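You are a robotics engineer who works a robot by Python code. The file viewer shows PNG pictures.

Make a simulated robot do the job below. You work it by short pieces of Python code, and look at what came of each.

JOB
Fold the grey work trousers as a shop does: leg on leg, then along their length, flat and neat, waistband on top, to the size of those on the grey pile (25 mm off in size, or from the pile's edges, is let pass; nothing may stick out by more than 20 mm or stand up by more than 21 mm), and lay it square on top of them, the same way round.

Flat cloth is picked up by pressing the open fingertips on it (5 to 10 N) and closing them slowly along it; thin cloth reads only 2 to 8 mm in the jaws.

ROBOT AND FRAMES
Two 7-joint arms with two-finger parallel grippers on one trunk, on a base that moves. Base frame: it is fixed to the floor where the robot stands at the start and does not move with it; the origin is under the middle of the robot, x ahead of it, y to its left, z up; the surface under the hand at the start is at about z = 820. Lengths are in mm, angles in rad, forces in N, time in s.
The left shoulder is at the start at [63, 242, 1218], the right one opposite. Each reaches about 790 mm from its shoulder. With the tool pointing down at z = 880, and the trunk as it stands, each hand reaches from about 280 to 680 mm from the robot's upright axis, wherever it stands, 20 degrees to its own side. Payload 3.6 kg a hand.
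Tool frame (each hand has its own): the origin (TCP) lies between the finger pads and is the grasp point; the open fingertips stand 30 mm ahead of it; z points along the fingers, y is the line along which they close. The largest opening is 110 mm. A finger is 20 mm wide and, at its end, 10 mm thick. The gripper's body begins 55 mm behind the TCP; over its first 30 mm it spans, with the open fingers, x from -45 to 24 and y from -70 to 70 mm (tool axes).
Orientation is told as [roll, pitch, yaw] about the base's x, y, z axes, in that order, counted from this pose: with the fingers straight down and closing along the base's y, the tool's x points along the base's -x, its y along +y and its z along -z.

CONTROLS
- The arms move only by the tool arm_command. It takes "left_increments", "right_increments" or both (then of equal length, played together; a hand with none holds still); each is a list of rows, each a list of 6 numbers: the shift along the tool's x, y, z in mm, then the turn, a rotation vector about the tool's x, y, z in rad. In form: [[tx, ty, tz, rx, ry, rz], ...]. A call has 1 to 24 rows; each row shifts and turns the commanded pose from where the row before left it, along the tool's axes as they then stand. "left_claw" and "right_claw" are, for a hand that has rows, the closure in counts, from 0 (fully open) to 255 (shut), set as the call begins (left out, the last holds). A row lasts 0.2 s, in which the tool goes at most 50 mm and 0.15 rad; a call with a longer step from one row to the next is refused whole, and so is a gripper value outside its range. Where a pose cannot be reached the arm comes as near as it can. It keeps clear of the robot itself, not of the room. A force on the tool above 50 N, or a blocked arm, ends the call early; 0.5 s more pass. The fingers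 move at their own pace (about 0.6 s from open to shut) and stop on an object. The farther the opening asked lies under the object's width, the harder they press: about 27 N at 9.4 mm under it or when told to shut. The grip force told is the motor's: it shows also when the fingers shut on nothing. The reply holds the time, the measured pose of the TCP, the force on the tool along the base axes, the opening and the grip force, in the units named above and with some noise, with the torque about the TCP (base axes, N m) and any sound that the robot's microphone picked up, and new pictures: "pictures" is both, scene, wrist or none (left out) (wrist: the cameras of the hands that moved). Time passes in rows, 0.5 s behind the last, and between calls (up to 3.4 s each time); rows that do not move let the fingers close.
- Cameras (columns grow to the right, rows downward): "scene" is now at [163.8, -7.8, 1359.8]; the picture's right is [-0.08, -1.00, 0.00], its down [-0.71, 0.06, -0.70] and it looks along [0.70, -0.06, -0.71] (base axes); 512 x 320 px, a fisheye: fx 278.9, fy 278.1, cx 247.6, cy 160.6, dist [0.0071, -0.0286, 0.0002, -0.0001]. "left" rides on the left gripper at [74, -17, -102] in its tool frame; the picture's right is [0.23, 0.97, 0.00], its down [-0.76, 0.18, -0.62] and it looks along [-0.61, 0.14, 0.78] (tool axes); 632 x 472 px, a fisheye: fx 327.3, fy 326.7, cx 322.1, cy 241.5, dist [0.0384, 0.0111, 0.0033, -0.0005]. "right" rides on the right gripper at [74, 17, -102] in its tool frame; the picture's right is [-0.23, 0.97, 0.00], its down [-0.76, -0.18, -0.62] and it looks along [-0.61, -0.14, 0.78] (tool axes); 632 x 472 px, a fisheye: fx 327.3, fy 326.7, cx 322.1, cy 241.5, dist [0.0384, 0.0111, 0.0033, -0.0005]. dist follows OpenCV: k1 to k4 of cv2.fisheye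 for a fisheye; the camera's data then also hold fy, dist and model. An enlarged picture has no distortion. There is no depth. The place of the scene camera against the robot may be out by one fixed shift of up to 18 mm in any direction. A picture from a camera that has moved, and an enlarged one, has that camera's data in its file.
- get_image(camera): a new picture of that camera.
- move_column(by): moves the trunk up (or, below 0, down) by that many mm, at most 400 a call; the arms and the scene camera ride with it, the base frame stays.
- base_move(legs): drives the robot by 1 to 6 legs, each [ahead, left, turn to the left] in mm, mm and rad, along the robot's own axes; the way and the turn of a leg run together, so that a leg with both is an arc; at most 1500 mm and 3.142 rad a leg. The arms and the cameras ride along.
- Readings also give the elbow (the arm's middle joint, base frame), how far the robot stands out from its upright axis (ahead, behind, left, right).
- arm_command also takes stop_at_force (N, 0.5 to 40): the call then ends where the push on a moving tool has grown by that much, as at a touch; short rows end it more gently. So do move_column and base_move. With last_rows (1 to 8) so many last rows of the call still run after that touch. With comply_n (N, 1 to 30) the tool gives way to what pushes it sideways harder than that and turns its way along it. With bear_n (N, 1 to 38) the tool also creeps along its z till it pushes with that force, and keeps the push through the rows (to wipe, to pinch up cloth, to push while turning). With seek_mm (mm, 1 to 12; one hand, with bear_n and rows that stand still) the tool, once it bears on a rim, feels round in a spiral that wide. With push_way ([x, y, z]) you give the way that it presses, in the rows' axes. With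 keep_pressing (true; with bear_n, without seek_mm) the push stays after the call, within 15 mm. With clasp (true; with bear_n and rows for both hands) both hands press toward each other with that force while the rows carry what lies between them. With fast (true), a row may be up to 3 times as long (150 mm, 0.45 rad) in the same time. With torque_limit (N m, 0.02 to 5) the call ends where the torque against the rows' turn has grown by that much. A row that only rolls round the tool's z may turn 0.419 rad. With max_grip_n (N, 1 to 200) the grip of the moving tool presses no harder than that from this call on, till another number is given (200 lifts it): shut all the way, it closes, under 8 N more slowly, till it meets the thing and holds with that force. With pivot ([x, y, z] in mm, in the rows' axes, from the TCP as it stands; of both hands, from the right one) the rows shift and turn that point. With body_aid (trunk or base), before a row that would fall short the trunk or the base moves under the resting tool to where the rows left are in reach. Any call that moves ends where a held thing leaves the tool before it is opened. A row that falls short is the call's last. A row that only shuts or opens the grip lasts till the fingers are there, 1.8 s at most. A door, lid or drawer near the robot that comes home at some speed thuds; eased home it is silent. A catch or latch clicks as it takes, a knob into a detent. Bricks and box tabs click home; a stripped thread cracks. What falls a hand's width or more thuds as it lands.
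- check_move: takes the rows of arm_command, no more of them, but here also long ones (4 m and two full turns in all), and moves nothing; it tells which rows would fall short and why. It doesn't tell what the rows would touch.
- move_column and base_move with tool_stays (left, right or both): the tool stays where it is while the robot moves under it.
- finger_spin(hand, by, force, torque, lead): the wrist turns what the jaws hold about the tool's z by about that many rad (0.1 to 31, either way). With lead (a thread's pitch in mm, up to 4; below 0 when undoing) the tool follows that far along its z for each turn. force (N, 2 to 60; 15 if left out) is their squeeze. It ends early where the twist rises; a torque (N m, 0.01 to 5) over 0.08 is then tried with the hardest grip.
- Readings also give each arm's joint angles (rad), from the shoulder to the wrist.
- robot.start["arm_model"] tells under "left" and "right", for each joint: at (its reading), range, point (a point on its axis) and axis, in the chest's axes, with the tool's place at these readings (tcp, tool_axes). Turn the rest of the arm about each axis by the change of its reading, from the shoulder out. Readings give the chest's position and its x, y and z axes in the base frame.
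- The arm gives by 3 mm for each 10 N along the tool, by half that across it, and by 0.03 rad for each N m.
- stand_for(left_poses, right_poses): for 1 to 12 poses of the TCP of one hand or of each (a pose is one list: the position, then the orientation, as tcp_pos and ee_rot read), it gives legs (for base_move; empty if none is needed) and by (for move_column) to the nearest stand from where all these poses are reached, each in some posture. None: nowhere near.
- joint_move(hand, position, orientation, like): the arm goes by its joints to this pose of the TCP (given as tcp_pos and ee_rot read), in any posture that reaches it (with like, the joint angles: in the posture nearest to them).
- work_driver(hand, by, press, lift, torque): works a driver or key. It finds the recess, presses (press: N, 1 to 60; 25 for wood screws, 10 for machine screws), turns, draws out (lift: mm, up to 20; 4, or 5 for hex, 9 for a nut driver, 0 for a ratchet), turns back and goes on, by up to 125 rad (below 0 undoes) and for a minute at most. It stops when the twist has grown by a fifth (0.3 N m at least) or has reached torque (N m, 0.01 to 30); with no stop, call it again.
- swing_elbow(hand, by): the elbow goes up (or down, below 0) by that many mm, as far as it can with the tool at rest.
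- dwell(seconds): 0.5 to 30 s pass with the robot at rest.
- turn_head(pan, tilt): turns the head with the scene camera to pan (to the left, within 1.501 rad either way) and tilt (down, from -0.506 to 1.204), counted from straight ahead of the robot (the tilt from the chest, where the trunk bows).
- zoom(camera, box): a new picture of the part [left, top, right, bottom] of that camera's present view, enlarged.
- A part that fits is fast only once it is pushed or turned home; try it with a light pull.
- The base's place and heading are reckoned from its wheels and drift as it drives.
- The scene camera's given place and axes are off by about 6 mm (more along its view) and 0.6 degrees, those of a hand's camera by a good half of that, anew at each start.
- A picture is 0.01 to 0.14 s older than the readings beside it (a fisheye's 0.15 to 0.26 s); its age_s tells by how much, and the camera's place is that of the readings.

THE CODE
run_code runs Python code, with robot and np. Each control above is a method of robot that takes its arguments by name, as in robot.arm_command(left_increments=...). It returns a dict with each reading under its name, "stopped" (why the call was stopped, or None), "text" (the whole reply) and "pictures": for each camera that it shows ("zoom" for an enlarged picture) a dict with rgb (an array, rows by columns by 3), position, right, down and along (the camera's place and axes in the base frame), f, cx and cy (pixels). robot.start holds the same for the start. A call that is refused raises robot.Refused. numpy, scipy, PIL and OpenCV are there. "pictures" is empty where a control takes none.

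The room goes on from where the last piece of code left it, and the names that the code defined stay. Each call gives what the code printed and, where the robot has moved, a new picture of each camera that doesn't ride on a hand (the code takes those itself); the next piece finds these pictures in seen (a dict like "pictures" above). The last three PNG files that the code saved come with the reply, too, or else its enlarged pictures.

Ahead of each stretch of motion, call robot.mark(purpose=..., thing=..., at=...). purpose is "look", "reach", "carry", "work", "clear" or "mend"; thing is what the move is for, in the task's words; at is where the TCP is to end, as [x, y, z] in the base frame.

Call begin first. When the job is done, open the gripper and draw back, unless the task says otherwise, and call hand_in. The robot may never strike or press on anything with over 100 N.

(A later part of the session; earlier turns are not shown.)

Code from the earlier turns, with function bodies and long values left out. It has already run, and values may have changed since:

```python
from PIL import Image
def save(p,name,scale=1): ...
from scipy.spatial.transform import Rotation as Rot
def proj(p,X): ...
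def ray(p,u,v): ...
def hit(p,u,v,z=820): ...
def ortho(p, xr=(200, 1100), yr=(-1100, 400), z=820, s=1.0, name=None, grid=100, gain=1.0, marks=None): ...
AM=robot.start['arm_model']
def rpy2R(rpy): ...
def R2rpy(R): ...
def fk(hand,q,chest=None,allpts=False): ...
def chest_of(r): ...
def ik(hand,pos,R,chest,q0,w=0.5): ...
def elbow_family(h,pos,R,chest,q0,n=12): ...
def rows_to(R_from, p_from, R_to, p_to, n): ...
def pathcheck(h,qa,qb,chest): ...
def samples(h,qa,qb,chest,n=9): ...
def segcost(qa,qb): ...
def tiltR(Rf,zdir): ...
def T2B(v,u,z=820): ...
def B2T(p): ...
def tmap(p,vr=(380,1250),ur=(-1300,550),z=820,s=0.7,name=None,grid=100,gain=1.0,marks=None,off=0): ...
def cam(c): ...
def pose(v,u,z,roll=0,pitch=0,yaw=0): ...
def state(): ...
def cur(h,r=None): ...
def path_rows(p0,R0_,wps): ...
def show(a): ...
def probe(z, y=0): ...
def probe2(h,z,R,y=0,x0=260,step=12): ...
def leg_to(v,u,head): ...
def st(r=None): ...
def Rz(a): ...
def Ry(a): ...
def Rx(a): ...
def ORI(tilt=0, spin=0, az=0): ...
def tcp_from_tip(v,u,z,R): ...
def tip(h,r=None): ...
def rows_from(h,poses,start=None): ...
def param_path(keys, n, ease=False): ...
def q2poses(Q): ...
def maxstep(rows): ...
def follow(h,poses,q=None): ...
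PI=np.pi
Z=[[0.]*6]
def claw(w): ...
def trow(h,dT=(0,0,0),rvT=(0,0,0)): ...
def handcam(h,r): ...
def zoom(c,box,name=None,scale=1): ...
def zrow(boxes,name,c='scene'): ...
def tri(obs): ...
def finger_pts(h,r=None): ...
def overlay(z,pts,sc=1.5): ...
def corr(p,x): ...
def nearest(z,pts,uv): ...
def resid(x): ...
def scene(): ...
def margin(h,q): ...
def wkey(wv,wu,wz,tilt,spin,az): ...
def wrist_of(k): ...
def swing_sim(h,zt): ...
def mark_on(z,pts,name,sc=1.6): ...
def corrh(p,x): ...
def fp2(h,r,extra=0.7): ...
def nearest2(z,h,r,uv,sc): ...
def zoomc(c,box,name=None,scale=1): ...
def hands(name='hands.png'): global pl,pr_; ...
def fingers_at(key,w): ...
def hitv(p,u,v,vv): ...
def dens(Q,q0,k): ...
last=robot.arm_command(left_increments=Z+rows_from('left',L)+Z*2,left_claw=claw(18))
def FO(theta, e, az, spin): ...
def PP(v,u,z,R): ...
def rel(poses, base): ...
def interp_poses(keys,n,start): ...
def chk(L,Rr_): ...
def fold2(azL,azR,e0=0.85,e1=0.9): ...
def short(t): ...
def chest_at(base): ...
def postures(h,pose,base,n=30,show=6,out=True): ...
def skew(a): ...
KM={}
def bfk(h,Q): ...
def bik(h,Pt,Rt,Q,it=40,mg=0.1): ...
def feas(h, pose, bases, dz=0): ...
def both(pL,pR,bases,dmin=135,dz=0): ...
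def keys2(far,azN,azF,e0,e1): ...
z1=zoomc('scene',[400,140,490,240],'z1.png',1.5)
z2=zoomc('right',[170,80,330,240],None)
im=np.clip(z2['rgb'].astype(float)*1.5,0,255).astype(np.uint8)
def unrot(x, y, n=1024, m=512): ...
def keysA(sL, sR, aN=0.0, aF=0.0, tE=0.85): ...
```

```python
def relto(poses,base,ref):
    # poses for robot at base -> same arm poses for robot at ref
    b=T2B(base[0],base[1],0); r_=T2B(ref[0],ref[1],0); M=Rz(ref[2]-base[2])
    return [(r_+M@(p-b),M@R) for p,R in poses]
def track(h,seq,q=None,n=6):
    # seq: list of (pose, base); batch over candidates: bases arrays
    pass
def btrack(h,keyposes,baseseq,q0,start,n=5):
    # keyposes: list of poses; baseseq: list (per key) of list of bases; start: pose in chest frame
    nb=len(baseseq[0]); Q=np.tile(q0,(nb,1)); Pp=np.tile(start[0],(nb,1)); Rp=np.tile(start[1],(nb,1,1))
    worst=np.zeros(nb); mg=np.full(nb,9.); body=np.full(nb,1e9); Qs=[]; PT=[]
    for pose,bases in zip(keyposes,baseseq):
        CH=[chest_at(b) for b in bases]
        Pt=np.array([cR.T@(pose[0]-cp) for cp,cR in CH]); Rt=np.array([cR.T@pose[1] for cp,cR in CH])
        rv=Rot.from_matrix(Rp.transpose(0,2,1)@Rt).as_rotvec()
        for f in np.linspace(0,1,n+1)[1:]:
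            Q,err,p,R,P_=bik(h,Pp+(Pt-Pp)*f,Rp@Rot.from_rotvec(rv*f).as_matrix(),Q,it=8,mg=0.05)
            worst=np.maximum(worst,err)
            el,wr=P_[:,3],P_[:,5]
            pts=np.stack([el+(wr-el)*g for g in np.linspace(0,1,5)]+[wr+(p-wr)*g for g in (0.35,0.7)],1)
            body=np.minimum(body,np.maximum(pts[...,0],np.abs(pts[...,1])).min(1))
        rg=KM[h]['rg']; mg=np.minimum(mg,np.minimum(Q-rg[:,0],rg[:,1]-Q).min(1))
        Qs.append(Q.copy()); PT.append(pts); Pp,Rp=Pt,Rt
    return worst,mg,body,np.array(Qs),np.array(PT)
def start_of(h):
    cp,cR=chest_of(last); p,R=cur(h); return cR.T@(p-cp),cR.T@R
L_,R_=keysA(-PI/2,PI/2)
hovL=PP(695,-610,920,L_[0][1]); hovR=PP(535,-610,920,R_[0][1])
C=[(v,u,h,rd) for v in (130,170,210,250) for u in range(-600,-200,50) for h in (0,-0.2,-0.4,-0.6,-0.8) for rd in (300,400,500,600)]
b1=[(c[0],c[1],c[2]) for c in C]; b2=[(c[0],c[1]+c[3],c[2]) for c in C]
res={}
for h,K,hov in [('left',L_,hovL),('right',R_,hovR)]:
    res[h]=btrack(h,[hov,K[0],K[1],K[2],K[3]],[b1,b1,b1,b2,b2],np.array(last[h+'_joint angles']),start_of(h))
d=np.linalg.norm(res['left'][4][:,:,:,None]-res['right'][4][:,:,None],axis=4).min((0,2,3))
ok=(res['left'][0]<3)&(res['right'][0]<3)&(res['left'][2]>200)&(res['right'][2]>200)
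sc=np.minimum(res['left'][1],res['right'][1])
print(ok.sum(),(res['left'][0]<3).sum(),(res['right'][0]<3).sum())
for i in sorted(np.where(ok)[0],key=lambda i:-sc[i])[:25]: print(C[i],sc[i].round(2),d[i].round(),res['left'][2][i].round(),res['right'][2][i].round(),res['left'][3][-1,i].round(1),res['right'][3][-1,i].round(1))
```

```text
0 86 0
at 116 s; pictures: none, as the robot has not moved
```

```python
r_=res['right']
for i in np.argsort(r_[0])[:6]: print(C[i],r_[0][i].round(1),r_[1][i].round(2),r_[2][i].round(),'\n',r_[3][:,i].round(2))
r_=res['left']
for i in sorted(np.where(r_[0]<3)[0],key=lambda i:-r_[1][i])[:12]: print(C[i],r_[0][i].round(1),r_[1][i].round(2),r_[2][i].round(),r_[3][1,i].round(1),r_[3][-1,i].round(1))
```

```text
(130, -250, 0, 300) 23.4 0.29 296.0 
 [[ 1.99  1.35 -1.81  2.15  2.19 -1.85  1.38]
 [ 1.76  1.31 -1.89  2.1   1.86 -1.54  1.26]
 [ 2.05  0.97 -1.86  2.22  2.23 -1.85  1.81]
 [ 2.12  0.8  -1.96  2.21  2.27 -1.97  1.99]
 [ 1.93 -0.04 -2.27  1.72  2.46 -2.11  2.36]]
(130, -250, 0, 400) 23.4 0.28 297.0 
 [[ 1.99  1.35 -1.81  2.15  2.19 -1.85  1.38]
 [ 1.76  1.31 -1.89  2.1   1.86 -1.54  1.26]
 [ 2.05  0.97 -1.86  2.22  2.23 -1.85  1.81]
 [ 2.12  1.13 -1.96  2.22  2.2  -2.08  1.75]
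 [ 1.92  0.29 -2.28  1.95  2.27 -2.18  2.39]]
(130, -250, 0, 500) 23.4 0.29 297.0 
 [[ 1.99  1.35 -1.81  2.15  2.19 -1.85  1.38]
 [ 1.76  1.31 -1.89  2.1   1.86 -1.54  1.26]
 [ 2.05  0.97 -1.86  2.22  2.23 -1.85  1.81]
 [ 2.09  1.4  -1.91  2.11  2.11 -2.13  1.42]
 [ 1.89  0.66 -2.28  2.07  2.08 -2.3   2.3 ]]
(130, -250, 0, 600) 23.4 0.29 297.0 
 [[ 1.99  1.35 -1.81  2.15  2.19 -1.85  1.38]
 [ 1.76  1.31 -1.89  2.1   1.86 -1.54  1.26]
 [ 2.05  0.97 -1.86  2.22  2.23 -1.85  1.81]
 [ 2.07  1.54 -1.87  1.89  1.99 -2.06  1.03]
 [ 1.83  1.02 -2.2   2.08  1.81 -2.33  2.02]]
(130, -250, -0.2, 300) 23.5 0.05 289.0 
 [[ 2.06  0.97 -1.93  1.96  2.19 -1.68  1.26]
 [ 1.83  0.94 -1.96  1.92  1.92 -1.47  1.2 ]
 [ 2.12  0.62 -1.94  2.02  2.23 -1.67  1.63]
 [ 2.18  0.46 -2.03  1.99  2.26 -1.77  1.77]
 [ 1.99 -0.35 -2.33  1.49  2.47 -1.99  2.1 ]]
(130, -250, -0.2, 400) 23.5 0.22 300.0 
 [[ 2.06  0.97 -1.93  1.96  2.19 -1.68  1.26]
 [ 1.83  0.94 -1.96  1.92  1.92 -1.47  1.2 ]
 [ 2.12  0.62 -1.94  2.02  2.23 -1.67  1.63]
 [ 2.17  0.75 -2.06  2.02  2.17 -1.83  1.57]
 [ 1.99 -0.04 -2.34  1.74  2.26 -1.98  2.11]]
(130, -550, -0.8, 400) 0.0 0.35 369.0 [-0.8  2.1  0.5  2.  -1.8  1.1  1.2] [-0.4  0.7  0.8  2.  -2.   1.6  0. ]
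(130, -550, -0.8, 500) 0.0 0.35 369.0 [-0.8  2.1  0.5  2.  -1.8  1.1  1.2] [-0.6  1.2  0.5  2.  -1.6  0.8  0.5]
(130, -600, -0.8, 300) 0.0 0.34 403.0 [-0.7  1.9  0.4  2.  -2.   1.3  1.1] [-0.5  0.6  1.1  1.7 -2.1  2.1 -0.5]
(130, -600, -0.8, 400) 0.0 0.34 403.0 [-0.7  1.9  0.4  2.  -2.   1.3  1.1] [-0.4  0.6  0.9  1.9 -2.1  1.8 -0.2]
(130, -600, -0.8, 500) 0.0 0.34 372.0 [-0.7  1.9  0.4  2.  -2.   1.3  1.1] [-0.5  0.8  0.6  2.  -1.8  1.3  0.3]
(130, -550, -0.8, 300) 0.0 0.34 369.0 [-0.8  2.1  0.5  2.  -1.8  1.1  1.2] [ 1.5  2.1 -2.   1.8 -0.7  0.9 -0.6]
(130, -600, -0.8, 600) 0.0 0.29 355.0 [-0.7  1.9  0.4  2.  -2.   1.3  1.1] [-0.8  1.6  0.5  2.  -1.3  0.4  0.7]
(130, -500, -0.8, 300) 0.0 0.27 367.0 [-0.8  2.3  0.5  1.9 -1.6  1.   1.3] [ 1.4  2.  -1.9  1.9 -0.6  0.8 -0.5]
(130, -500, -0.8, 400) 0.0 0.27 367.0 [-0.8  2.3  0.5  1.9 -1.6  1.   1.3] [-0.5  0.8  0.6  2.  -1.8  1.3  0.3]
(130, -500, -0.8, 500) 0.0 0.27 356.0 [-0.8  2.3  0.5  1.9 -1.6  1.   1.3] [-0.9  1.6  0.5  2.  -1.3  0.4  0.7]
(170, -600, -0.6, 300) 0.0 0.25 335.0 [-0.8  2.3  0.5  2.  -1.8  1.   1.3] [ 1.2  1.9 -1.7  1.8 -0.6  0.9 -0.6]
(170, -600, -0.6, 400) 0.0 0.25 335.0 [-0.8  2.3  0.5  2.  -1.8  1.   1.3] [-0.5  0.9  0.6  2.  -1.8  1.4  0.1]
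at 116 s; pictures: none, as the robot has not moved
```

```python
def btrack(h,keyposes,baseseq,q0,start,n=5,skip=0,it=10):
    nb=len(baseseq[0]); Q=np.tile(q0,(nb,1)); Pp=np.tile(start[0],(nb,1)); Rp=np.tile(start[1],(nb,1,1))
    worst=np.zeros(nb); mg=np.full(nb,9.); body=np.full(nb,1e9); Qs=[]; PT=[]; jump=np.zeros(nb); WW=[]
    for k,(pose,bases) in enumerate(zip(keyposes,baseseq)):
        CH=[chest_at(b) for b in bases]
        Pt=np.array([cR.T@(pose[0]-cp) for cp,cR in CH]); Rt=np.array([cR.T@pose[1] for cp,cR in CH])
        rv=Rot.from_matrix(Rp.transpose(0,2,1)@Rt).as_rotvec()
        for f in np.linspace(0,1,n+1)[1:]:
            Q0=Q
            Q,err,p,R,P_=bik(h,Pp+(Pt-Pp)*f,Rp@Rot.from_rotvec(rv*f).as_matrix(),Q,it=it,mg=0.05)
            el,wr=P_[:,3],P_[:,5]
            pts=np.stack([el+(wr-el)*g for g in np.linspace(0,1,5)]+[wr+(p-wr)*g for g in (0.35,0.7)],1)
            if k>=skip:
                worst=np.maximum(worst,err); jump=np.maximum(jump,np.abs(Q-Q0).max(1))
                body=np.minimum(body,np.maximum(pts[...,0],np.abs(pts[...,1])).min(1))
        rg=KM[h]['rg']; mg=np.minimum(mg,np.minimum(Q-rg[:,0],rg[:,1]-Q).min(1))
        Qs.append(Q.copy()); PT.append(pts); Pp,Rp=Pt,Rt
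        WW.append(B2T(np.einsum('nij,nkj->nki',np.array([c[1] for c in CH]),pts)+np.array([c[0] for c in CH])[:,None]))
    return worst,mg,body,np.array(Qs),np.array(PT),jump,np.array(WW)
C=[(v,u,h,rd) for v in (130,170,210,250) for u in range(-650,-300,50) for h in (-0.3,-0.45,-0.6,-0.75) for rd in (330,400,480,560)]
b1=[(c[0],c[1],c[2]) for c in C]; b2=[(c[0],c[1]+c[3],c[2]) for c in C]
for h,K,hov in [('left',L_,hovL),('right',R_,hovR)]:
    res[h]=btrack(h,[hov,K[0],K[1],K[2],K[3]],[b1,b1,b1,b2,b2],np.array(last[h+'_joint angles']),start_of(h),skip=1)
d=np.linalg.norm(res['left'][4][:,:,:,None]-res['right'][4][:,:,None],axis=4).min((0,2,3))
ok=(res['left'][0]<3)&(res['right'][0]<3)&(res['left'][2]>200)&(res['right'][2]>200)
sc=np.minimum(res['left'][1],res['right'][1])
print(ok.sum(),(res['left'][0]<3).sum(),(res['right'][0]<3).sum())
for i in sorted(np.where(ok)[0],key=lambda i:-sc[i])[:25]: print(C[i],sc[i].round(2),d[i].round(),res['left'][2][i].round(),res['right'][2][i].round(),res['left'][3][-1,i].round(1),res['right'][3][-1,i].round(1),res['right'][6][:,i,:,1].min().round(),res['left'][5][i].round(2),res['right'][5][i].round(2))
```

```text
0 139 74
at 116 s; pictures: none, as the robot has not moved
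```

```python
for h in ['left','right']:
    r_=res[h]; g=r_[0]<3
    print(h)
    for hd in (-0.3,-0.45,-0.6,-0.75):
        for v in (130,170,210,250):
            print(hd,v,' '.join('%d:%s'%(u,''.join('X' if g[C.index((v,u,hd,rd))] else '.' for rd in (330,400,480,560))) for u in range(-650,-300,50)))
i=C.index((170,-500,-0.6,480)); print(res['right'][0][i],res['right'][3][:,i].round(2)); print(res['left'][0][i],res['left'][3][:,i].round(2))
```

```text
left
-0.3 130 -650:.... -600:.... -550:.... -500:.... -450:.... -400:.... -350:....
-0.3 170 -650:XXX. -600:.... -550:.... -500:.... -450:.... -400:.... -350:....
-0.3 210 -650:XXX. -600:.... -550:.... -500:.... -450:.... -400:.... -350:....
-0.3 250 -650:XXX. -600:.... -550:.... -500:.... -450:.... -400:.... -350:....
-0.45 130 -650:XXXX -600:XXX. -550:.... -500:.... -450:.... -400:.... -350:....
-0.45 170 -650:XXXX -600:XXX. -550:.... -500:.... -450:.... -400:.... -350:....
-0.45 210 -650:XXXX -600:XXX. -550:.... -500:.... -450:.... -400:.... -350:....
-0.45 250 -650:XXXX -600:XXX. -550:.... -500:.... -450:.... -400:.... -350:....
-0.6 130 -650:XXXX -600:XXXX -550:XXXX -500:XXX. -450:.... -400:.... -350:....
-0.6 170 -650:XXXX -600:XXXX -550:XXXX -500:XXX. -450:.... -400:.... -350:....
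-0.6 210 -650:XXXX -600:XXXX -550:XXXX -500:XXX. -450:.... -400:.... -350:....
-0.6 250 -650:.... -600:.... -550:.... -500:.... -450:.... -400:.... -350:....
-0.75 130 -650:XXXX -600:XXXX -550:XXXX -500:XXXX -450:XXX. -400:.... -350:....
-0.75 170 -650:XXXX -600:XXXX -550:XXXX -500:XXXX -450:XXX. -400:.... -350:....
-0.75 210 -650:XXXX -600:XXXX -550:XXXX -500:XXXX -450:XXX. -400:.... -350:....
-0.75 250 -650:.... -600:.... -550:.... -500:.... -450:.... -400:.... -350:....
right
-0.3 130 -650:.... -600:.... -550:.... -500:...X -450:..XX -400:..XX -350:.XXX
-0.3 170 -650:.... -600:.... -550:...X -500:...X -450:..XX -400:..XX -350:.XXX
-0.3 210 -650:.... -600:.... -550:...X -500:...X -450:..XX -400:..XX -350:.XXX
-0.3 250 -650:.... -600:.... -550:.... -500:...X -450:..XX -400:..XX -350:.XXX
-0.45 130 -650:.... -600:.... -550:.... -500:.... -450:...X -400:..XX -350:..XX
-0.45 170 -650:.... -600:.... -550:.... -500:.... -450:...X -400:..XX -350:..XX
-0.45 210 -650:.... -600:.... -550:.... -500:...X -450:...X -400:..XX -350:..XX
-0.45 250 -650:.... -600:.... -550:.... -500:...X -450:...X -400:..XX -350:..XX
-0.6 130 -650:.... -600:.... -550:.... -500:.... -450:.... -400:...X -350:...X
-0.6 170 -650:.... -600:.... -550:.... -500:.... -450:.... -400:...X -350:..XX
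-0.6 210 -650:.... -600:.... -550:.... -500:.... -450:...X -400:...X -350:..XX
-0.6 250 -650:.... -600:.... -550:.... -500:.... -450:...X -400:...X -350:..XX
-0.75 130 -650:.... -600:.... -550:.... -500:.... -450:.... -400:.... -350:....
-0.75 170 -650:.... -600:.... -550:.... -500:.... -450:.... -400:.... -350:...X
-0.75 210 -650:.... -600:.... -550:.... -500:.... -450:.... -400:...X -350:...X
-0.75 250 -650:.... -600:.... -550:.... -500:.... -450:.... -400:...X -350:...X
180.7028574248099 [[ 2.04 -0.17 -1.79  1.63  2.29 -1.54  1.58]
 [ 1.84 -0.21 -1.93  1.58  2.05 -1.41  1.57]
 [ 1.99 -0.35 -1.69  1.48  2.18 -1.63  1.82]
 [ 1.85 -0.13 -1.63  1.64  2.31 -2.2   1.93]
 [ 1.28 -0.35 -1.64  1.52  2.41 -2.81  2.75]]
0.011814130346692826 [[-0.8   2.52  0.8   1.85 -1.55  1.28  1.2 ]
 [-1.07  2.52  0.84  1.81 -1.74  1.16  1.33]
 [-0.61  2.04  0.71  2.14 -1.76  1.38  1.07]
 [-0.93  2.45  0.99  1.84 -1.6   1.08  1.32]
 [-1.1   1.91  0.69  2.07 -1.37  0.18  0.98]]
at 116 s; pictures: none, as the robot has not moved
```

```python
print(np.round(AM['left']['point'],0).tolist()); print(np.round(AM['left']['axis'],2).tolist()); print(AM['left']['at'],AM['left']['tcp'])
P1=(170,-450,-0.35); P2=(170,30,-0.35)
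for nm,pose,b in [('hov',hovL,P1),('end',L_[3],P2)]:
    print(nm); S_=postures('left',pose,b,n=40,show=14)
print(short(chk(rel([hovL,L_[0],L_[1]],P1)+rel(L_[2:],P2),None)))
print(short(chk(None,rel([hovR,R_[0],R_[1]],P1)+rel(R_[2:],P2))))
```

```text
[[19.0, 174.0, 0.0], [19.0, 242.0, 0.0], [92.0, 262.0, 55.0], [270.0, 283.0, 184.0], [292.0, 189.0, 186.0], [290.0, -5.0, 155.0], [296.0, -5.0, 101.0]]
[[0.0, -1.0, 0.0], [-0.6, 0.0, 0.8], [-0.78, -0.22, -0.59], [0.58, 0.12, -0.81], [0.01, 0.99, 0.16], [-0.79, 0.45, 0.41], [-0.12, -0.0, 0.99]]
[2.21657, 0.22305, -1.69698, 1.89752, 2.57942, -1.69943, 2.12529] [312.3, -4.3, -33.4]
hov
   left 0.62 [ 1.69  0.22 -1.45  1.36  2.16 -2.04 -0.98] [ 641. -327. 1117.]
   left 0.62 [ 1.9   0.22 -1.76  1.36 -1.94  1.74  0.94] [ 639. -328. 1171.]
   left 0.6 [ 1.6   0.2  -1.3   1.36  2.13 -2.2  -0.9 ] [ 637. -330. 1092.]
   left 0.6 [ 1.9   0.22 -1.76  1.36  2.27 -1.74 -1.13] [ 639. -328. 1171.]
   left 0.59 [ 1.56  0.19 -1.25  1.36  2.12 -2.26 -0.87] [ 635. -333. 1082.]
   left 0.58 [ 1.92  0.21 -1.79  1.36  2.28 -1.71 -1.15] [ 638. -329. 1177.]
   left 0.25 [ 1.58  0.2  -1.27  1.36 -2.61  2.23  0.66] [ 636. -332. 1086.]
   left 0.25 [ 2.24  0.04 -2.31  1.36 -1.22  1.26  0.94] [ 602. -364. 1261.]
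   left 0.21 [ 2.26  0.02 -2.36  1.36 -1.15  1.23  0.93] [ 597. -369. 1267.]
   left 0.02 [ 1.33  0.06 -0.86  1.36  2.79  2.84  0.05] [ 608. -361. 1021.]
   left 0.02 [ 1.34  0.07 -0.88  1.36  2.84  2.8   0.09] [ 610. -359. 1023.]
   left 0.02 [ 1.33  0.06 -0.86  1.36  2.79  2.84  0.05] [ 608. -361. 1021.]
   left 0.02 [ 1.34  0.07 -0.88  1.36  2.84  2.8   0.09] [ 610. -359. 1023.]
   left 0.02 [ 1.34  0.07 -0.88  1.36  2.84  2.8   0.09] [ 610. -359. 1023.]
end
   left 0.73 [ 1.6   0.76 -1.84  1.78  1.75 -0.46 -1.81] [ 629.  322. 1087.]
   left 0.73 [ 1.54  0.77 -1.77  1.78 -1.67  0.5   1.09] [ 626.  325. 1076.]
   left 0.73 [ 1.32  0.78 -1.47  1.78 -1.84  0.71  1.03] [ 611.  333. 1033.]
   left 0.73 [ 0.72  0.48 -0.59  1.78  1.55 -1.42 -1.72] [534. 287. 902.]
   left 0.73 [ 1.35  0.78 -1.51  1.78 -1.82  0.68  1.04] [ 613.  332. 1039.]
   left 0.71 [ 0.93  0.66 -0.92  1.78 -2.15  1.1   0.83] [571. 320. 953.]
   left 0.7 [ 0.91  0.65 -0.91  1.78 -2.16  1.12  0.82] [570. 319. 951.]
   left 0.68 [ 0.61  0.28 -0.35  1.78  1.51 -1.68 -1.73] [501. 244. 871.]
   left 0.62 [ 0.59  0.22 -0.29  1.78  1.5  -1.76 -1.73] [492. 230. 865.]
   left 0.52 [ 0.76  0.52 -0.66  1.78 -2.34  1.35  0.67] [543. 296. 912.]
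   left 0.52 [ 1.74  0.72 -2.04  1.78 -1.44  0.31  1.08] [ 636.  310. 1117.]
   left 0.5 [ 0.75  0.51 -0.63  1.78 -2.36  1.37  0.65] [540. 293. 909.]
   left 0.49 [ 0.74  0.5  -0.62  1.78 -2.37  1.38  0.64] [539. 292. 907.]
   left 0.43 [ 0.7   0.45 -0.56  1.78 -2.43  1.45  0.59] [530. 282. 897.]
every row is in reach
right hand would fall short: row 1, 2, 3, 4, 5 (row 1: joint 4 at its end (1 is at the shoulder); short by 409.0 mm and 1.361 rad
at 116 s; pictures: scene
```

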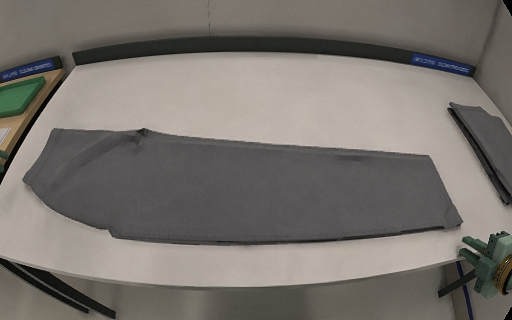

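```python
for P1,P2 in [((170,-450,-0.35),(170,30,-0.35)),((170,-420,-0.3),(170,60,-0.3)),((150,-420,-0.25),(150,40,-0.25)),((190,-400,-0.3),(190,40,-0.3))]:
    hl,hr=rel([hovL],P1)[0],rel([hovR],P1)[0]
    print(P1,B2T(hl[0]).round(),B2T(hr[0]).round())
    for wp in [PP(530,-560,915,ORI(0.6,PI/2,-0.1)),PP(560,-500,920,ORI(0.5,PI/2,-0.3))]:
        Rr=[wp]+rel([hovR,R_[0],R_[1]],P1)+rel(R_[2:],P2)
        Ll=[interp_poses([hl],4,cur('left'))[0]]+rel([hovL,L_[0],L_[1]],P1)+rel(L_[2:],P2)
        print('   ',short(chk(Ll,Rr))[:400])
```

```text
(170, -450, -0.35) [ 659. -132.  950.] [ 509. -187.  950.]
    right hand would fall short: row 2 (row 2: joint 4 at its end (1 is at the shoulder); short by 340.0 mm and 1.152 rad
    right hand would fall short: row 1, 2, 3, 4, 5, 6 (row 1: joint 4 at its end (1 is at the shoulder); short by 130.0 mm and 0.332 rad
(170, -420, -0.3) [ 669. -188.  950.] [ 516. -236.  950.]
    right hand would fall short: row 2 (row 2: joint 4 at its end (1 is at the shoulder); short by 286.0 mm and 1.152 rad
    right hand would fall short: row 1, 2, 3, 4, 5, 6 (row 1: joint 4 at its end (1 is at the shoulder); short by 130.0 mm and 0.332 rad
(150, -420, -0.25) [ 686. -211.  950.] [ 531. -251.  950.]
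    every row is in reach
    right hand would fall short: row 1, 2, 3, 4, 5, 6 (row 1: joint 4 at its end (1 is at the shoulder); short by 130.0 mm and 0.332 rad
(190, -400, -0.3) [ 656. -213.  950.] [ 503. -261.  950.]
    right hand would fall short: row 2 (row 2: joint 4 at its end (1 is at the shoulder); short by 264.0 mm and 1.152 rad
    right hand would fall short: row 1, 2, 3, 4, 5, 6 (row 1: joint 4 at its end (1 is at the shoulder); short by 130.0 mm and 0.332 rad
at 116 s; pictures: scene
```

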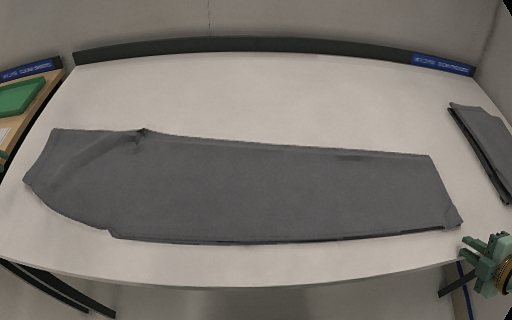

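```python
P1=(150,-420,-0.25); P2=(150,40,-0.25)
hl,hr=rel([hovL],P1)[0],rel([hovR],P1)[0]
for wps in [[PP(530,-580,915,ORI(0.7,PI/2,0.0))],[PP(530,-580,900,ORI(0.75,PI/2,0.0)),PP(570,-430,920,ORI(0.4,PI/2,-0.3))],[PP(540,-570,900,ORI(0.7,PI/2,0.0)),PP(560,-400,920,ORI(0.3,PI/2,-0.5))]]:
    Rr=interp_poses(wps+[hr],18,cur('right')); Ll=interp_poses([hl],18,cur('left'))
    print(maxstep(rows_from('right',Rr)),maxstep(rows_from('left',Ll)),short(chk(Ll+rel([L_[0],L_[1]],P1)+rel(L_[2:],P2),Rr+rel([R_[0],R_[1]],P1)+rel(R_[2:],P2)))[:300])
    print([round(o[0][3],2) for o in follow('right',Rr)])
print([o[0].round(1) for o in follow('left',Ll)][::3])
```

```text
(np.float64(33.1), np.float64(0.099)) (np.float64(31.1), np.float64(0.048)) right hand would fall short: row 6, 7, 8, 9, 10 (row 6: joint 4 at its end (1 is at the shoulder); short by 23.0 mm and 0.105 rad
[np.float64(2.46), np.float64(2.47), np.float64(2.45), np.float64(2.48), np.float64(2.49), np.float64(2.49), np.float64(2.49), np.float64(2.49), np.float64(2.49), np.float64(2.48), np.float64(2.44), np.float64(2.39), np.float64(2.33), np.float64(2.28), np.float64(2.21), np.float64(2.15), np.float64(2.09), np.float64(2.03)]
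(np.float64(34.5), np.float64(0.104)) (np.float64(31.1), np.float64(0.048)) every row is in reach
[np.float64(2.45), np.float64(2.46), np.float64(2.46), np.float64(2.49), np.float64(2.49), np.float64(2.45), np.float64(2.38), np.float64(2.33), np.float64(2.31), np.float64(2.28), np.float64(2.25), np.float64(2.22), np.float64(2.19), np.float64(2.15), np.float64(2.12), np.float64(2.09), np.float64(2.06), np.float64(2.03)]
(np.float64(33.9), np.float64(0.102)) (np.float64(31.1), np.float64(0.048)) every row is in reach
[np.float64(2.45), np.float64(2.45), np.float64(2.43), np.float64(2.46), np.float64(2.48), np.float64(2.47), np.float64(2.43), np.float64(2.38), np.float64(2.31), np.float64(2.26), np.float64(2.23), np.float64(2.2), np.float64(2.17), np.float64(2.14), np.float64(2.11), np.float64(2.08), np.float64(2.05), np.float64(2.03)]
[array([-0.2,  1.5,  0.4,  1.8, -1.8,  1.4,  0.7]), array([-0.4,  1.9,  0.5,  1.9, -1.6,  1.1,  1. ]), array([-0.6,  2.2,  0.6,  1.9, -1.5,  1. ,  1.1]), array([-0.8,  2.5,  0.8,  1.8, -1.5,  1. ,  1.2]), array([-1.1,  2.5,  1.3,  1.7, -1.8,  1.4,  1.2]), array([-1.1,  2.5,  1.3,  1.8, -1.8,  1.2,  1.2])]
at 116 s; pictures: scene
```

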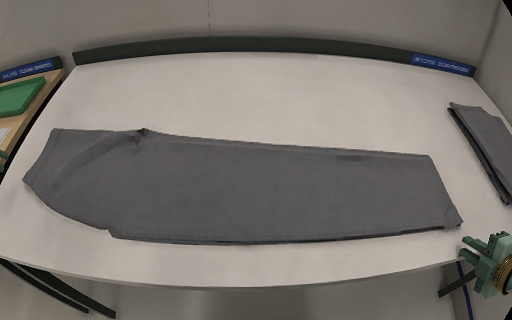

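```python
ch=chest_of(last); q0=np.array(last['left_joint angles'])
for like in ([1.9,0.3,-1.76,1.4,-1.94,1.74,0.94],[1.7,0.3,-1.5,1.4,-2.3,2.0,0.8],[1.8,0.3,-1.6,1.4,2.2,-1.9,-1.0]):
    q,e=ik('left',*hl,ch,np.array(like)); print(q.round(2),round(e,2),np.round(pathcheck('left',q0,q,ch)))
    print(np.array([B2T(fk('left',q0+(q-q0)*t,ch)[0]) for t in np.linspace(0,1,9)]).round().tolist())
    print(np.array([B2T(fk('left',q0+(q-q0)*t,ch,True)[2][3]) for t in np.linspace(0,1,9)]).round().tolist())
```

```text
[ 1.87 -0.1  -1.77  0.91 -1.91  1.77  0.7 ] 0.0 [145. 135.]
[[577.0, 339.0, 966.0], [575.0, 322.0, 898.0], [597.0, 254.0, 843.0], [628.0, 152.0, 817.0], [653.0, 36.0, 821.0], [663.0, -69.0, 845.0], [662.0, -148.0, 874.0], [666.0, -194.0, 905.0], [686.0, -211.0, 950.0]]
[[214.0, 386.0, 1097.0], [219.0, 372.0, 1036.0], [254.0, 344.0, 984.0], [310.0, 303.0, 951.0], [376.0, 253.0, 948.0], [439.0, 196.0, 974.0], [487.0, 135.0, 1025.0], [510.0, 74.0, 1092.0], [506.0, 15.0, 1162.0]]
[ 1.74 -0.09 -1.51  0.91 -2.27  1.97  0.61] 0.0 [155. 144.]
[[577.0, 339.0, 966.0], [573.0, 332.0, 900.0], [591.0, 276.0, 843.0], [622.0, 184.0, 810.0], [652.0, 75.0, 808.0], [670.0, -30.0, 830.0], [675.0, -117.0, 864.0], [677.0, -177.0, 902.0], [686.0, -211.0, 950.0]]
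[[214.0, 386.0, 1097.0], [218.0, 372.0, 1037.0], [249.0, 345.0, 984.0], [301.0, 306.0, 949.0], [364.0, 257.0, 940.0], [426.0, 200.0, 959.0], [476.0, 139.0, 1003.0], [504.0, 77.0, 1064.0], [507.0, 17.0, 1130.0]]
[ 1.77 -0.09 -1.55  0.91  2.19 -1.93 -1.26] 0.0 [241.  69.]
[[577.0, 339.0, 966.0], [633.0, 299.0, 970.0], [702.0, 284.0, 985.0], [775.0, 263.0, 968.0], [840.0, 186.0, 924.0], [865.0, 50.0, 888.0], [830.0, -90.0, 883.0], [757.0, -180.0, 905.0], [686.0, -211.0, 950.0]]
[[214.0, 386.0, 1097.0], [218.0, 372.0, 1037.0], [249.0, 345.0, 984.0], [302.0, 306.0, 950.0], [366.0, 256.0, 942.0], [429.0, 200.0, 962.0], [478.0, 139.0, 1007.0], [506.0, 77.0, 1069.0], [507.0, 17.0, 1136.0]]
at 116 s; pictures: none, as the robot has not moved
```

```python
wps=[PP(540,-570,900,ORI(0.7,PI/2,0.0)),PP(560,-400,920,ORI(0.3,PI/2,-0.5))]
Rr=interp_poses(wps+[hr],16,cur('right')); Ll=interp_poses([hl],16,cur('left'))
t=chk(Ll,Rr); print(t[:200])
if 'every row' in t:
    robot.mark(purpose='reach',thing='hem corners of the grey work trousers',at=hovR[0].tolist())
    last=robot.arm_command(left_increments=rows_from('left',Ll),right_increments=rows_from('right',Rr),left_claw=claw(52),right_claw=claw(52)); st()
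    if last['stopped'] is None and np.linalg.norm(cur('left')[0]-hl[0])<15 and np.linalg.norm(cur('right')[0]-hr[0])<15:
        last=robot.base_move(legs=[leg_to(*P1)]); st()
        print(tip('left'),tip('right')); hands()
```

```text
every row is in reach
t 120.3 stopped None base [ 111. -163.] 0.003 chest z 1141.2
  left [ 685.4 -210.7  949.5] F [0.1, 0.0, 0.0] T [0.0, 0.01, 0.0] w 52.5 g 0.0 q [1.689, -0.094, -1.412, 0.923, -2.409, 2.035, 0.581] el [ 507.   17. 1120.]
  right [ 531.2 -250.9  949.7] F [0.0, -0.1, 0.0] T [0.01, 0.0, 0.0] w 52.5 g 0.1 q [1.97, 0.492, -1.791, 2.026, 2.182, -1.662, 1.752] el [ 481. -531. 1191.]
t 122.2 stopped None base [ 149. -425.] -0.249 chest z 1141.2
  left [ 696.  -606.7  949.8] F [0.3, 0.3, -0.4] T [-0.03, 0.04, 0.0] w 52.5 g 0.1 q [1.691, -0.094, -1.414, 0.922, -2.409, 2.035, 0.581] el [ 577. -344. 1120.]
  right [ 535.5 -609.   949.6] F [-0.1, 0.3, -0.1] T [-0.04, -0.02, 0.0] w 52.5 g 0.1 q [1.969, 0.496, -1.791, 2.03, 2.182, -1.66, 1.751] el [ 419. -870. 1190.]
[ 695.89832904 -606.71482329  919.80012   ] [ 535.50602276 -609.04067914  919.60006   ]
at 122 s; pictures: scene, hands.png
```

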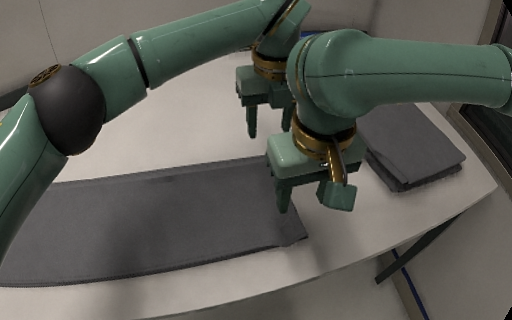

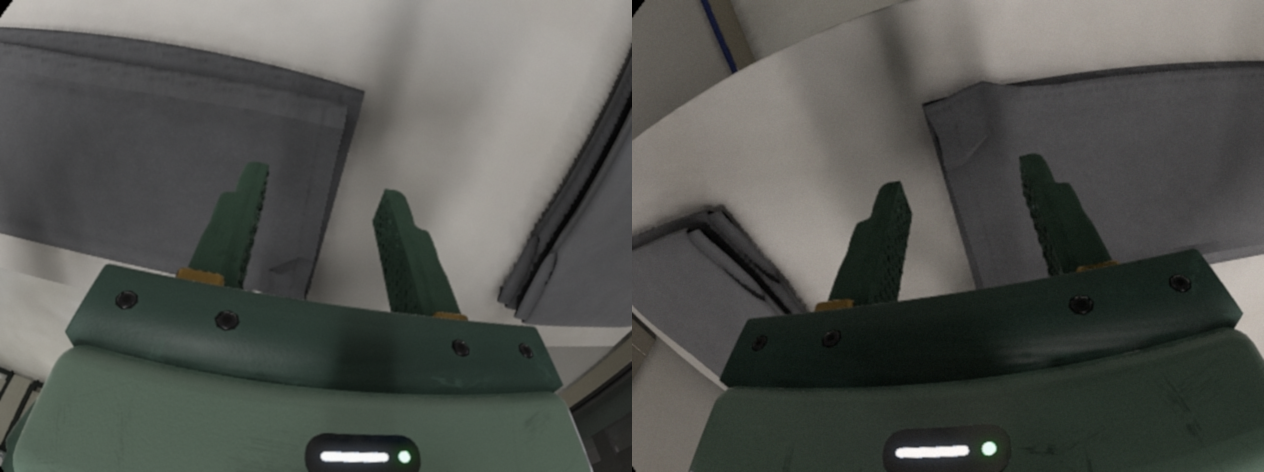

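```python
hands()
zl=zoomc('left',[230,50,400,220]); zr=zoomc('right',[260,50,430,220])
a=tmap(zl,(640,760),(-680,-540),z=824,s=5,name='a.png',grid=20,gain=1.6)
b=tmap(zr,(480,600),(-680,-540),z=824,s=5,name='b.png',grid=20,gain=1.6)
Image.fromarray(np.hstack([np.array(Image.open('a.png')),np.array(Image.open('b.png'))])).save('ab.png')
print(B2T(zl['position']),B2T(zr['position']))
```

```text
[ 770.04489441 -587.63947879 1049.60005659] [ 462.68677612 -595.51425653 1049.96565827]
at 122 s; pictures: a.png, b.png, ab.png
```

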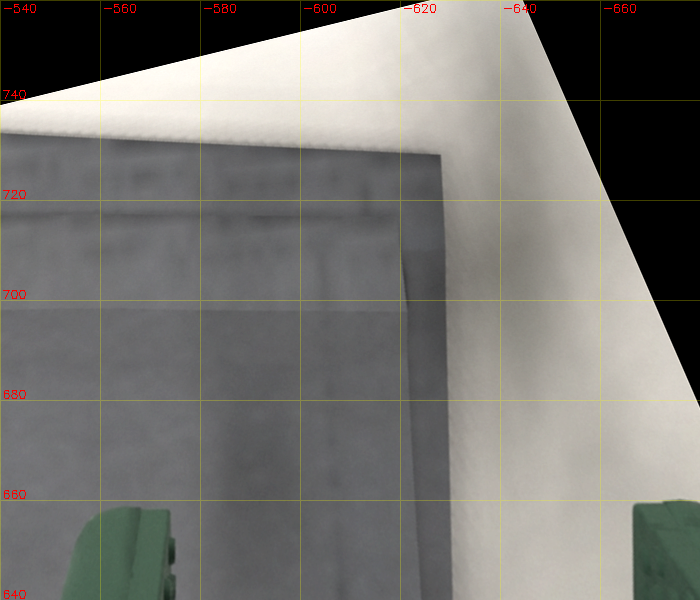

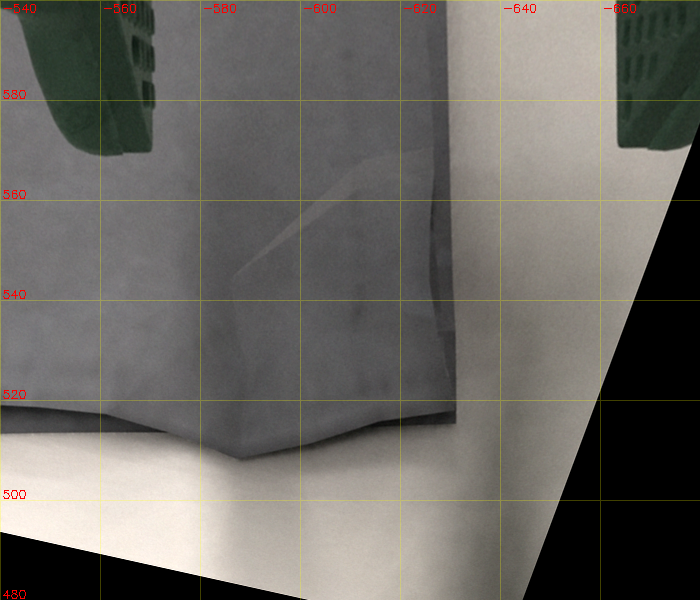

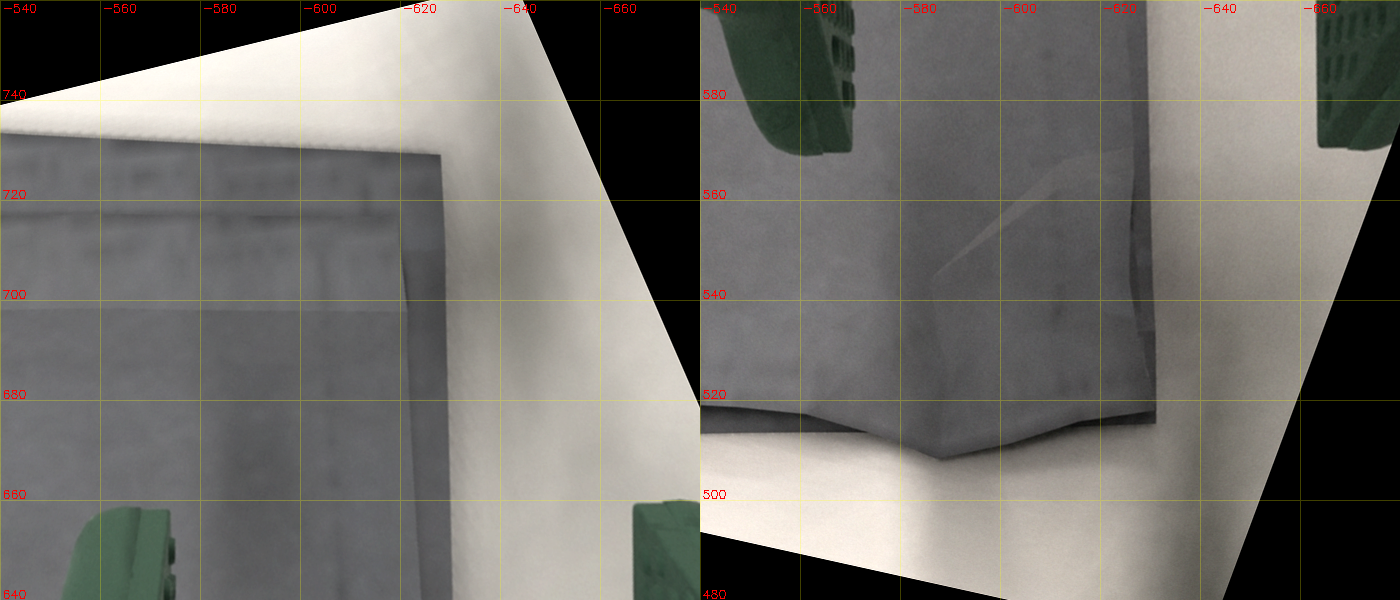

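```python
RL=ORI(0,-PI/2,-PI/2); RR=ORI(0,PI/2,-PI/2)
tL=PP(704,-602.5,831,RL); tR=PP(528,-606.5,831,RR)
Ll=interp_poses([tL],4,cur('left')); Rr=interp_poses([tR],4,cur('right'))
t=chk(Ll+[PP(704,-602.5,815,RL)],Rr+[PP(528,-606.5,815,RR)]); print(t[:200])
if 'every row' in t:
    robot.mark(purpose='reach',thing='hem corners of the grey work trousers',at=tR[0].tolist())
    last=robot.arm_command(left_increments=rows_from('left',Ll),right_increments=rows_from('right',Rr),left_claw=claw(34),right_claw=claw(34)); st()
    last=robot.arm_command(left_increments=Z*5,right_increments=Z*5,bear_n=7); st()
    print(tip('left'),tip('right')); hands()
```

```text
every row is in reach
t 124.1 stopped None base [ 149. -424.] -0.249 chest z 1141.1
  left [ 704.5 -603.1  861.7] F [0.1, -0.1, -0.1] T [0.01, 0.01, 0.0] w 34.3 g 0.2 q [1.534, -0.115, -1.44, 0.827, -2.433, 1.854, 0.593] el [ 568. -348. 1072.]
  right [ 527.8 -607.   861.2] F [0.0, 0.1, -0.2] T [-0.02, 0.0, 0.0] w 34.6 g 0.1 q [1.775, 0.475, -1.871, 2.016, 1.908, -1.55, 1.768] el [ 428. -867. 1132.]
t 125.3 stopped None base [ 149. -424.] -0.249 chest z 1141.5
  left [ 703.7 -603.2  853.1] F [1.3, 0.6, 7.0] T [-0.05, -0.01, 0.0] w 34.3 g 0.2 q [1.518, -0.122, -1.442, 0.81, -2.435, 1.831, 0.595] el [ 565. -349. 1067.]
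  right [ 527.3 -606.6  853.3] F [1.0, -1.0, 6.3] T [-0.07, -0.07, 0.0] w 34.6 g 0.1 q [1.754, 0.471, -1.878, 2.007, 1.878, -1.541, 1.766] el [ 428. -865. 1127.]
[ 703.83003579 -603.19821905  823.100255  ] [ 527.33205743 -606.64273632  823.30012   ]
at 125 s; pictures: scene, hands.png
```

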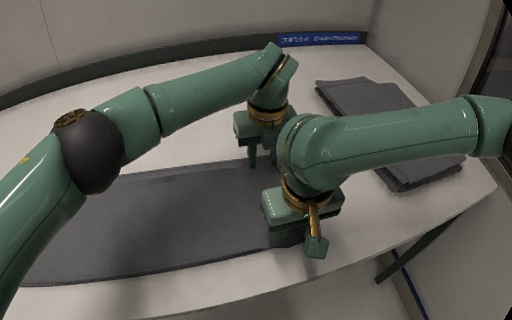

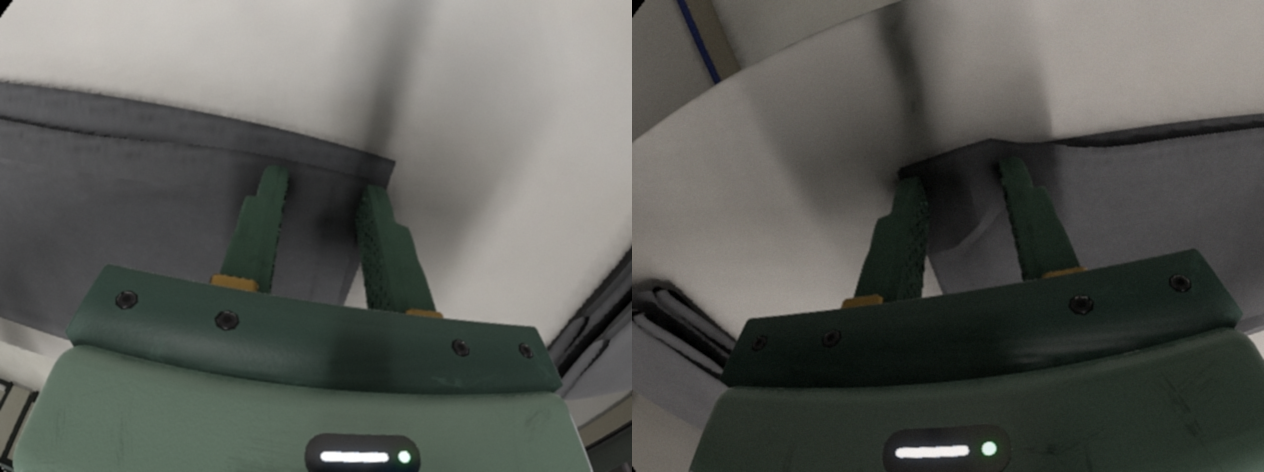

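```python
robot.mark(purpose='work',thing='pinch up the hem corners',at=(cur('right')[0]+T2B(0,12,0)).tolist())
last=robot.arm_command(left_increments=[trow('left',(0,3,0))]*4+Z*2,right_increments=[trow('right',(0,3,0))]*4+Z*2,left_claw=255,right_claw=255,bear_n=7,max_grip_n=7); st()
print(tip('left'),tip('right')); hands()
zl=zoomc('left',[250,110,410,270]); zr=zoomc('right',[240,110,400,270])
Image.fromarray(np.clip(np.hstack([zl['rgb'],zr['rgb']]).astype(float)*1.6,0,255).astype(np.uint8)).save('zz.png')
```

```text
t 127.8 stopped None base [ 149. -424.] -0.249 chest z 1141.3
  left [ 703.7 -592.2  853.2] F [-0.7, -0.8, 6.2] T [0.05, 0.04, 0.01] w 3.3 g 12.6 q [1.515, -0.07, -1.447, 0.888, -2.435, 1.841, 0.613] el [ 573. -335. 1065.]
  right [ 527.3 -594.1  853.3] F [0.0, 1.3, 5.6] T [0.01, -0.09, 0.0] w 3.3 g 5.5 q [1.752, 0.436, -1.874, 1.995, 1.883, -1.536, 1.777] el [ 434. -856. 1126.]
[ 703.80851764 -592.20905945  823.200255  ] [ 527.2635399  -593.98714037  823.300375  ]
at 128 s; pictures: scene, hands.png, zz.png
```

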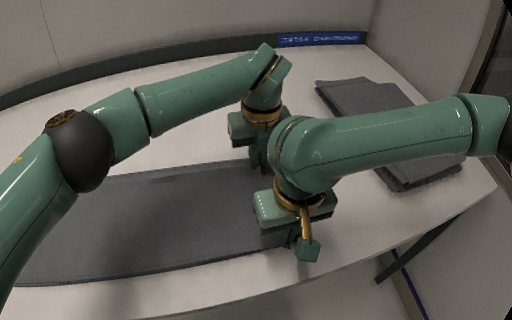

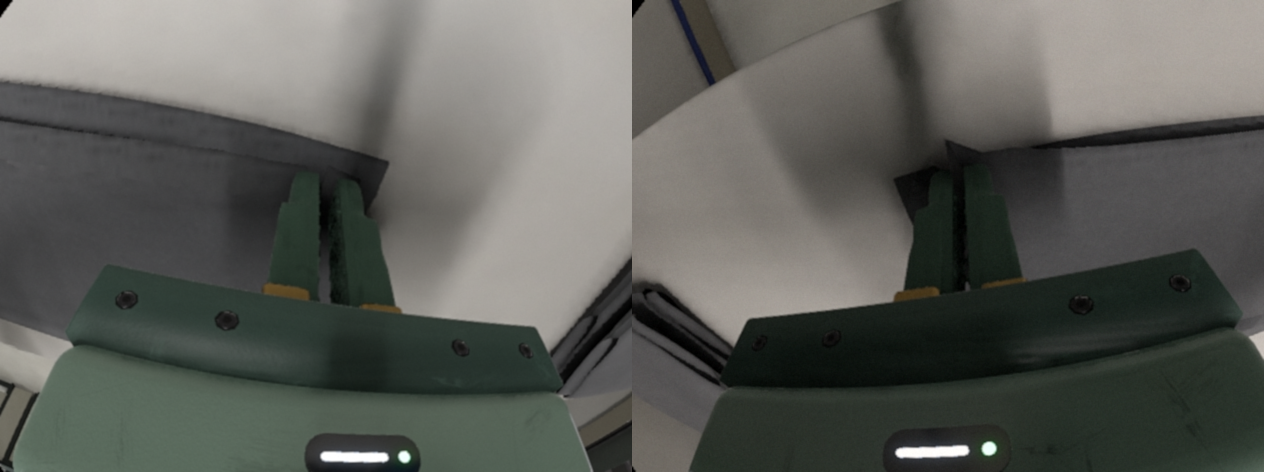

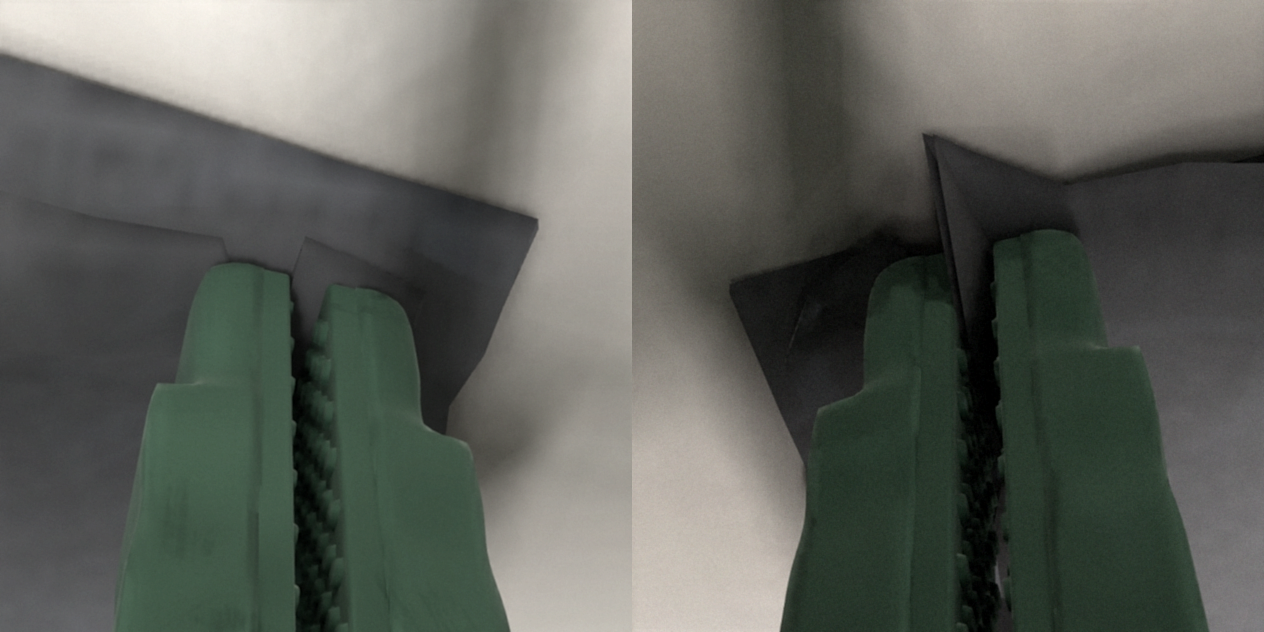

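```python
robot.mark(purpose='work',thing='fold the hem end over',at=(cur('right')[0]+T2B(0,12,30)).tolist())
last=robot.arm_command(left_increments=[trow('left',(0,4,10))]*3+Z*2,right_increments=[trow('right',(0,4,10))]*3+Z*2,left_claw=255,right_claw=255,max_grip_n=200); st()
print(tip('left'),tip('right')); hands()
zl=zoomc('left',[230,90,430,290]); zr=zoomc('right',[220,90,420,290])
Image.fromarray(np.clip(np.hstack([zl['rgb'],zr['rgb']]).astype(float)*1.6,0,255).astype(np.uint8)).save('zz.png')
zoomc('scene',[200,130,340,270],'z1.png',1.6);
```

```text
t 129.1 stopped None base [ 149. -424.] -0.249 chest z 1141.0
  left [ 704.  -578.8  879.7] F [0.2, -0.2, -0.1] T [0.04, 0.05, 0.0] w 2.6 g 11.4 q [1.562, 0.0, -1.449, 1.007, -2.419, 1.901, 0.63] el [ 583. -316. 1079.]
  right [ 527.9 -583.4  881. ] F [-0.2, 0.0, -0.2] T [-0.02, -0.03, 0.0] w 2.6 g 4.6 q [1.82, 0.41, -1.854, 2.009, 1.97, -1.562, 1.81] el [ 439. -849. 1146.]
[ 704.10648628 -578.80279509  849.70006   ] [ 527.83723234 -583.25404348  851.000375  ]
at 129 s; pictures: scene, hands.png, zz.png, z1.png
```

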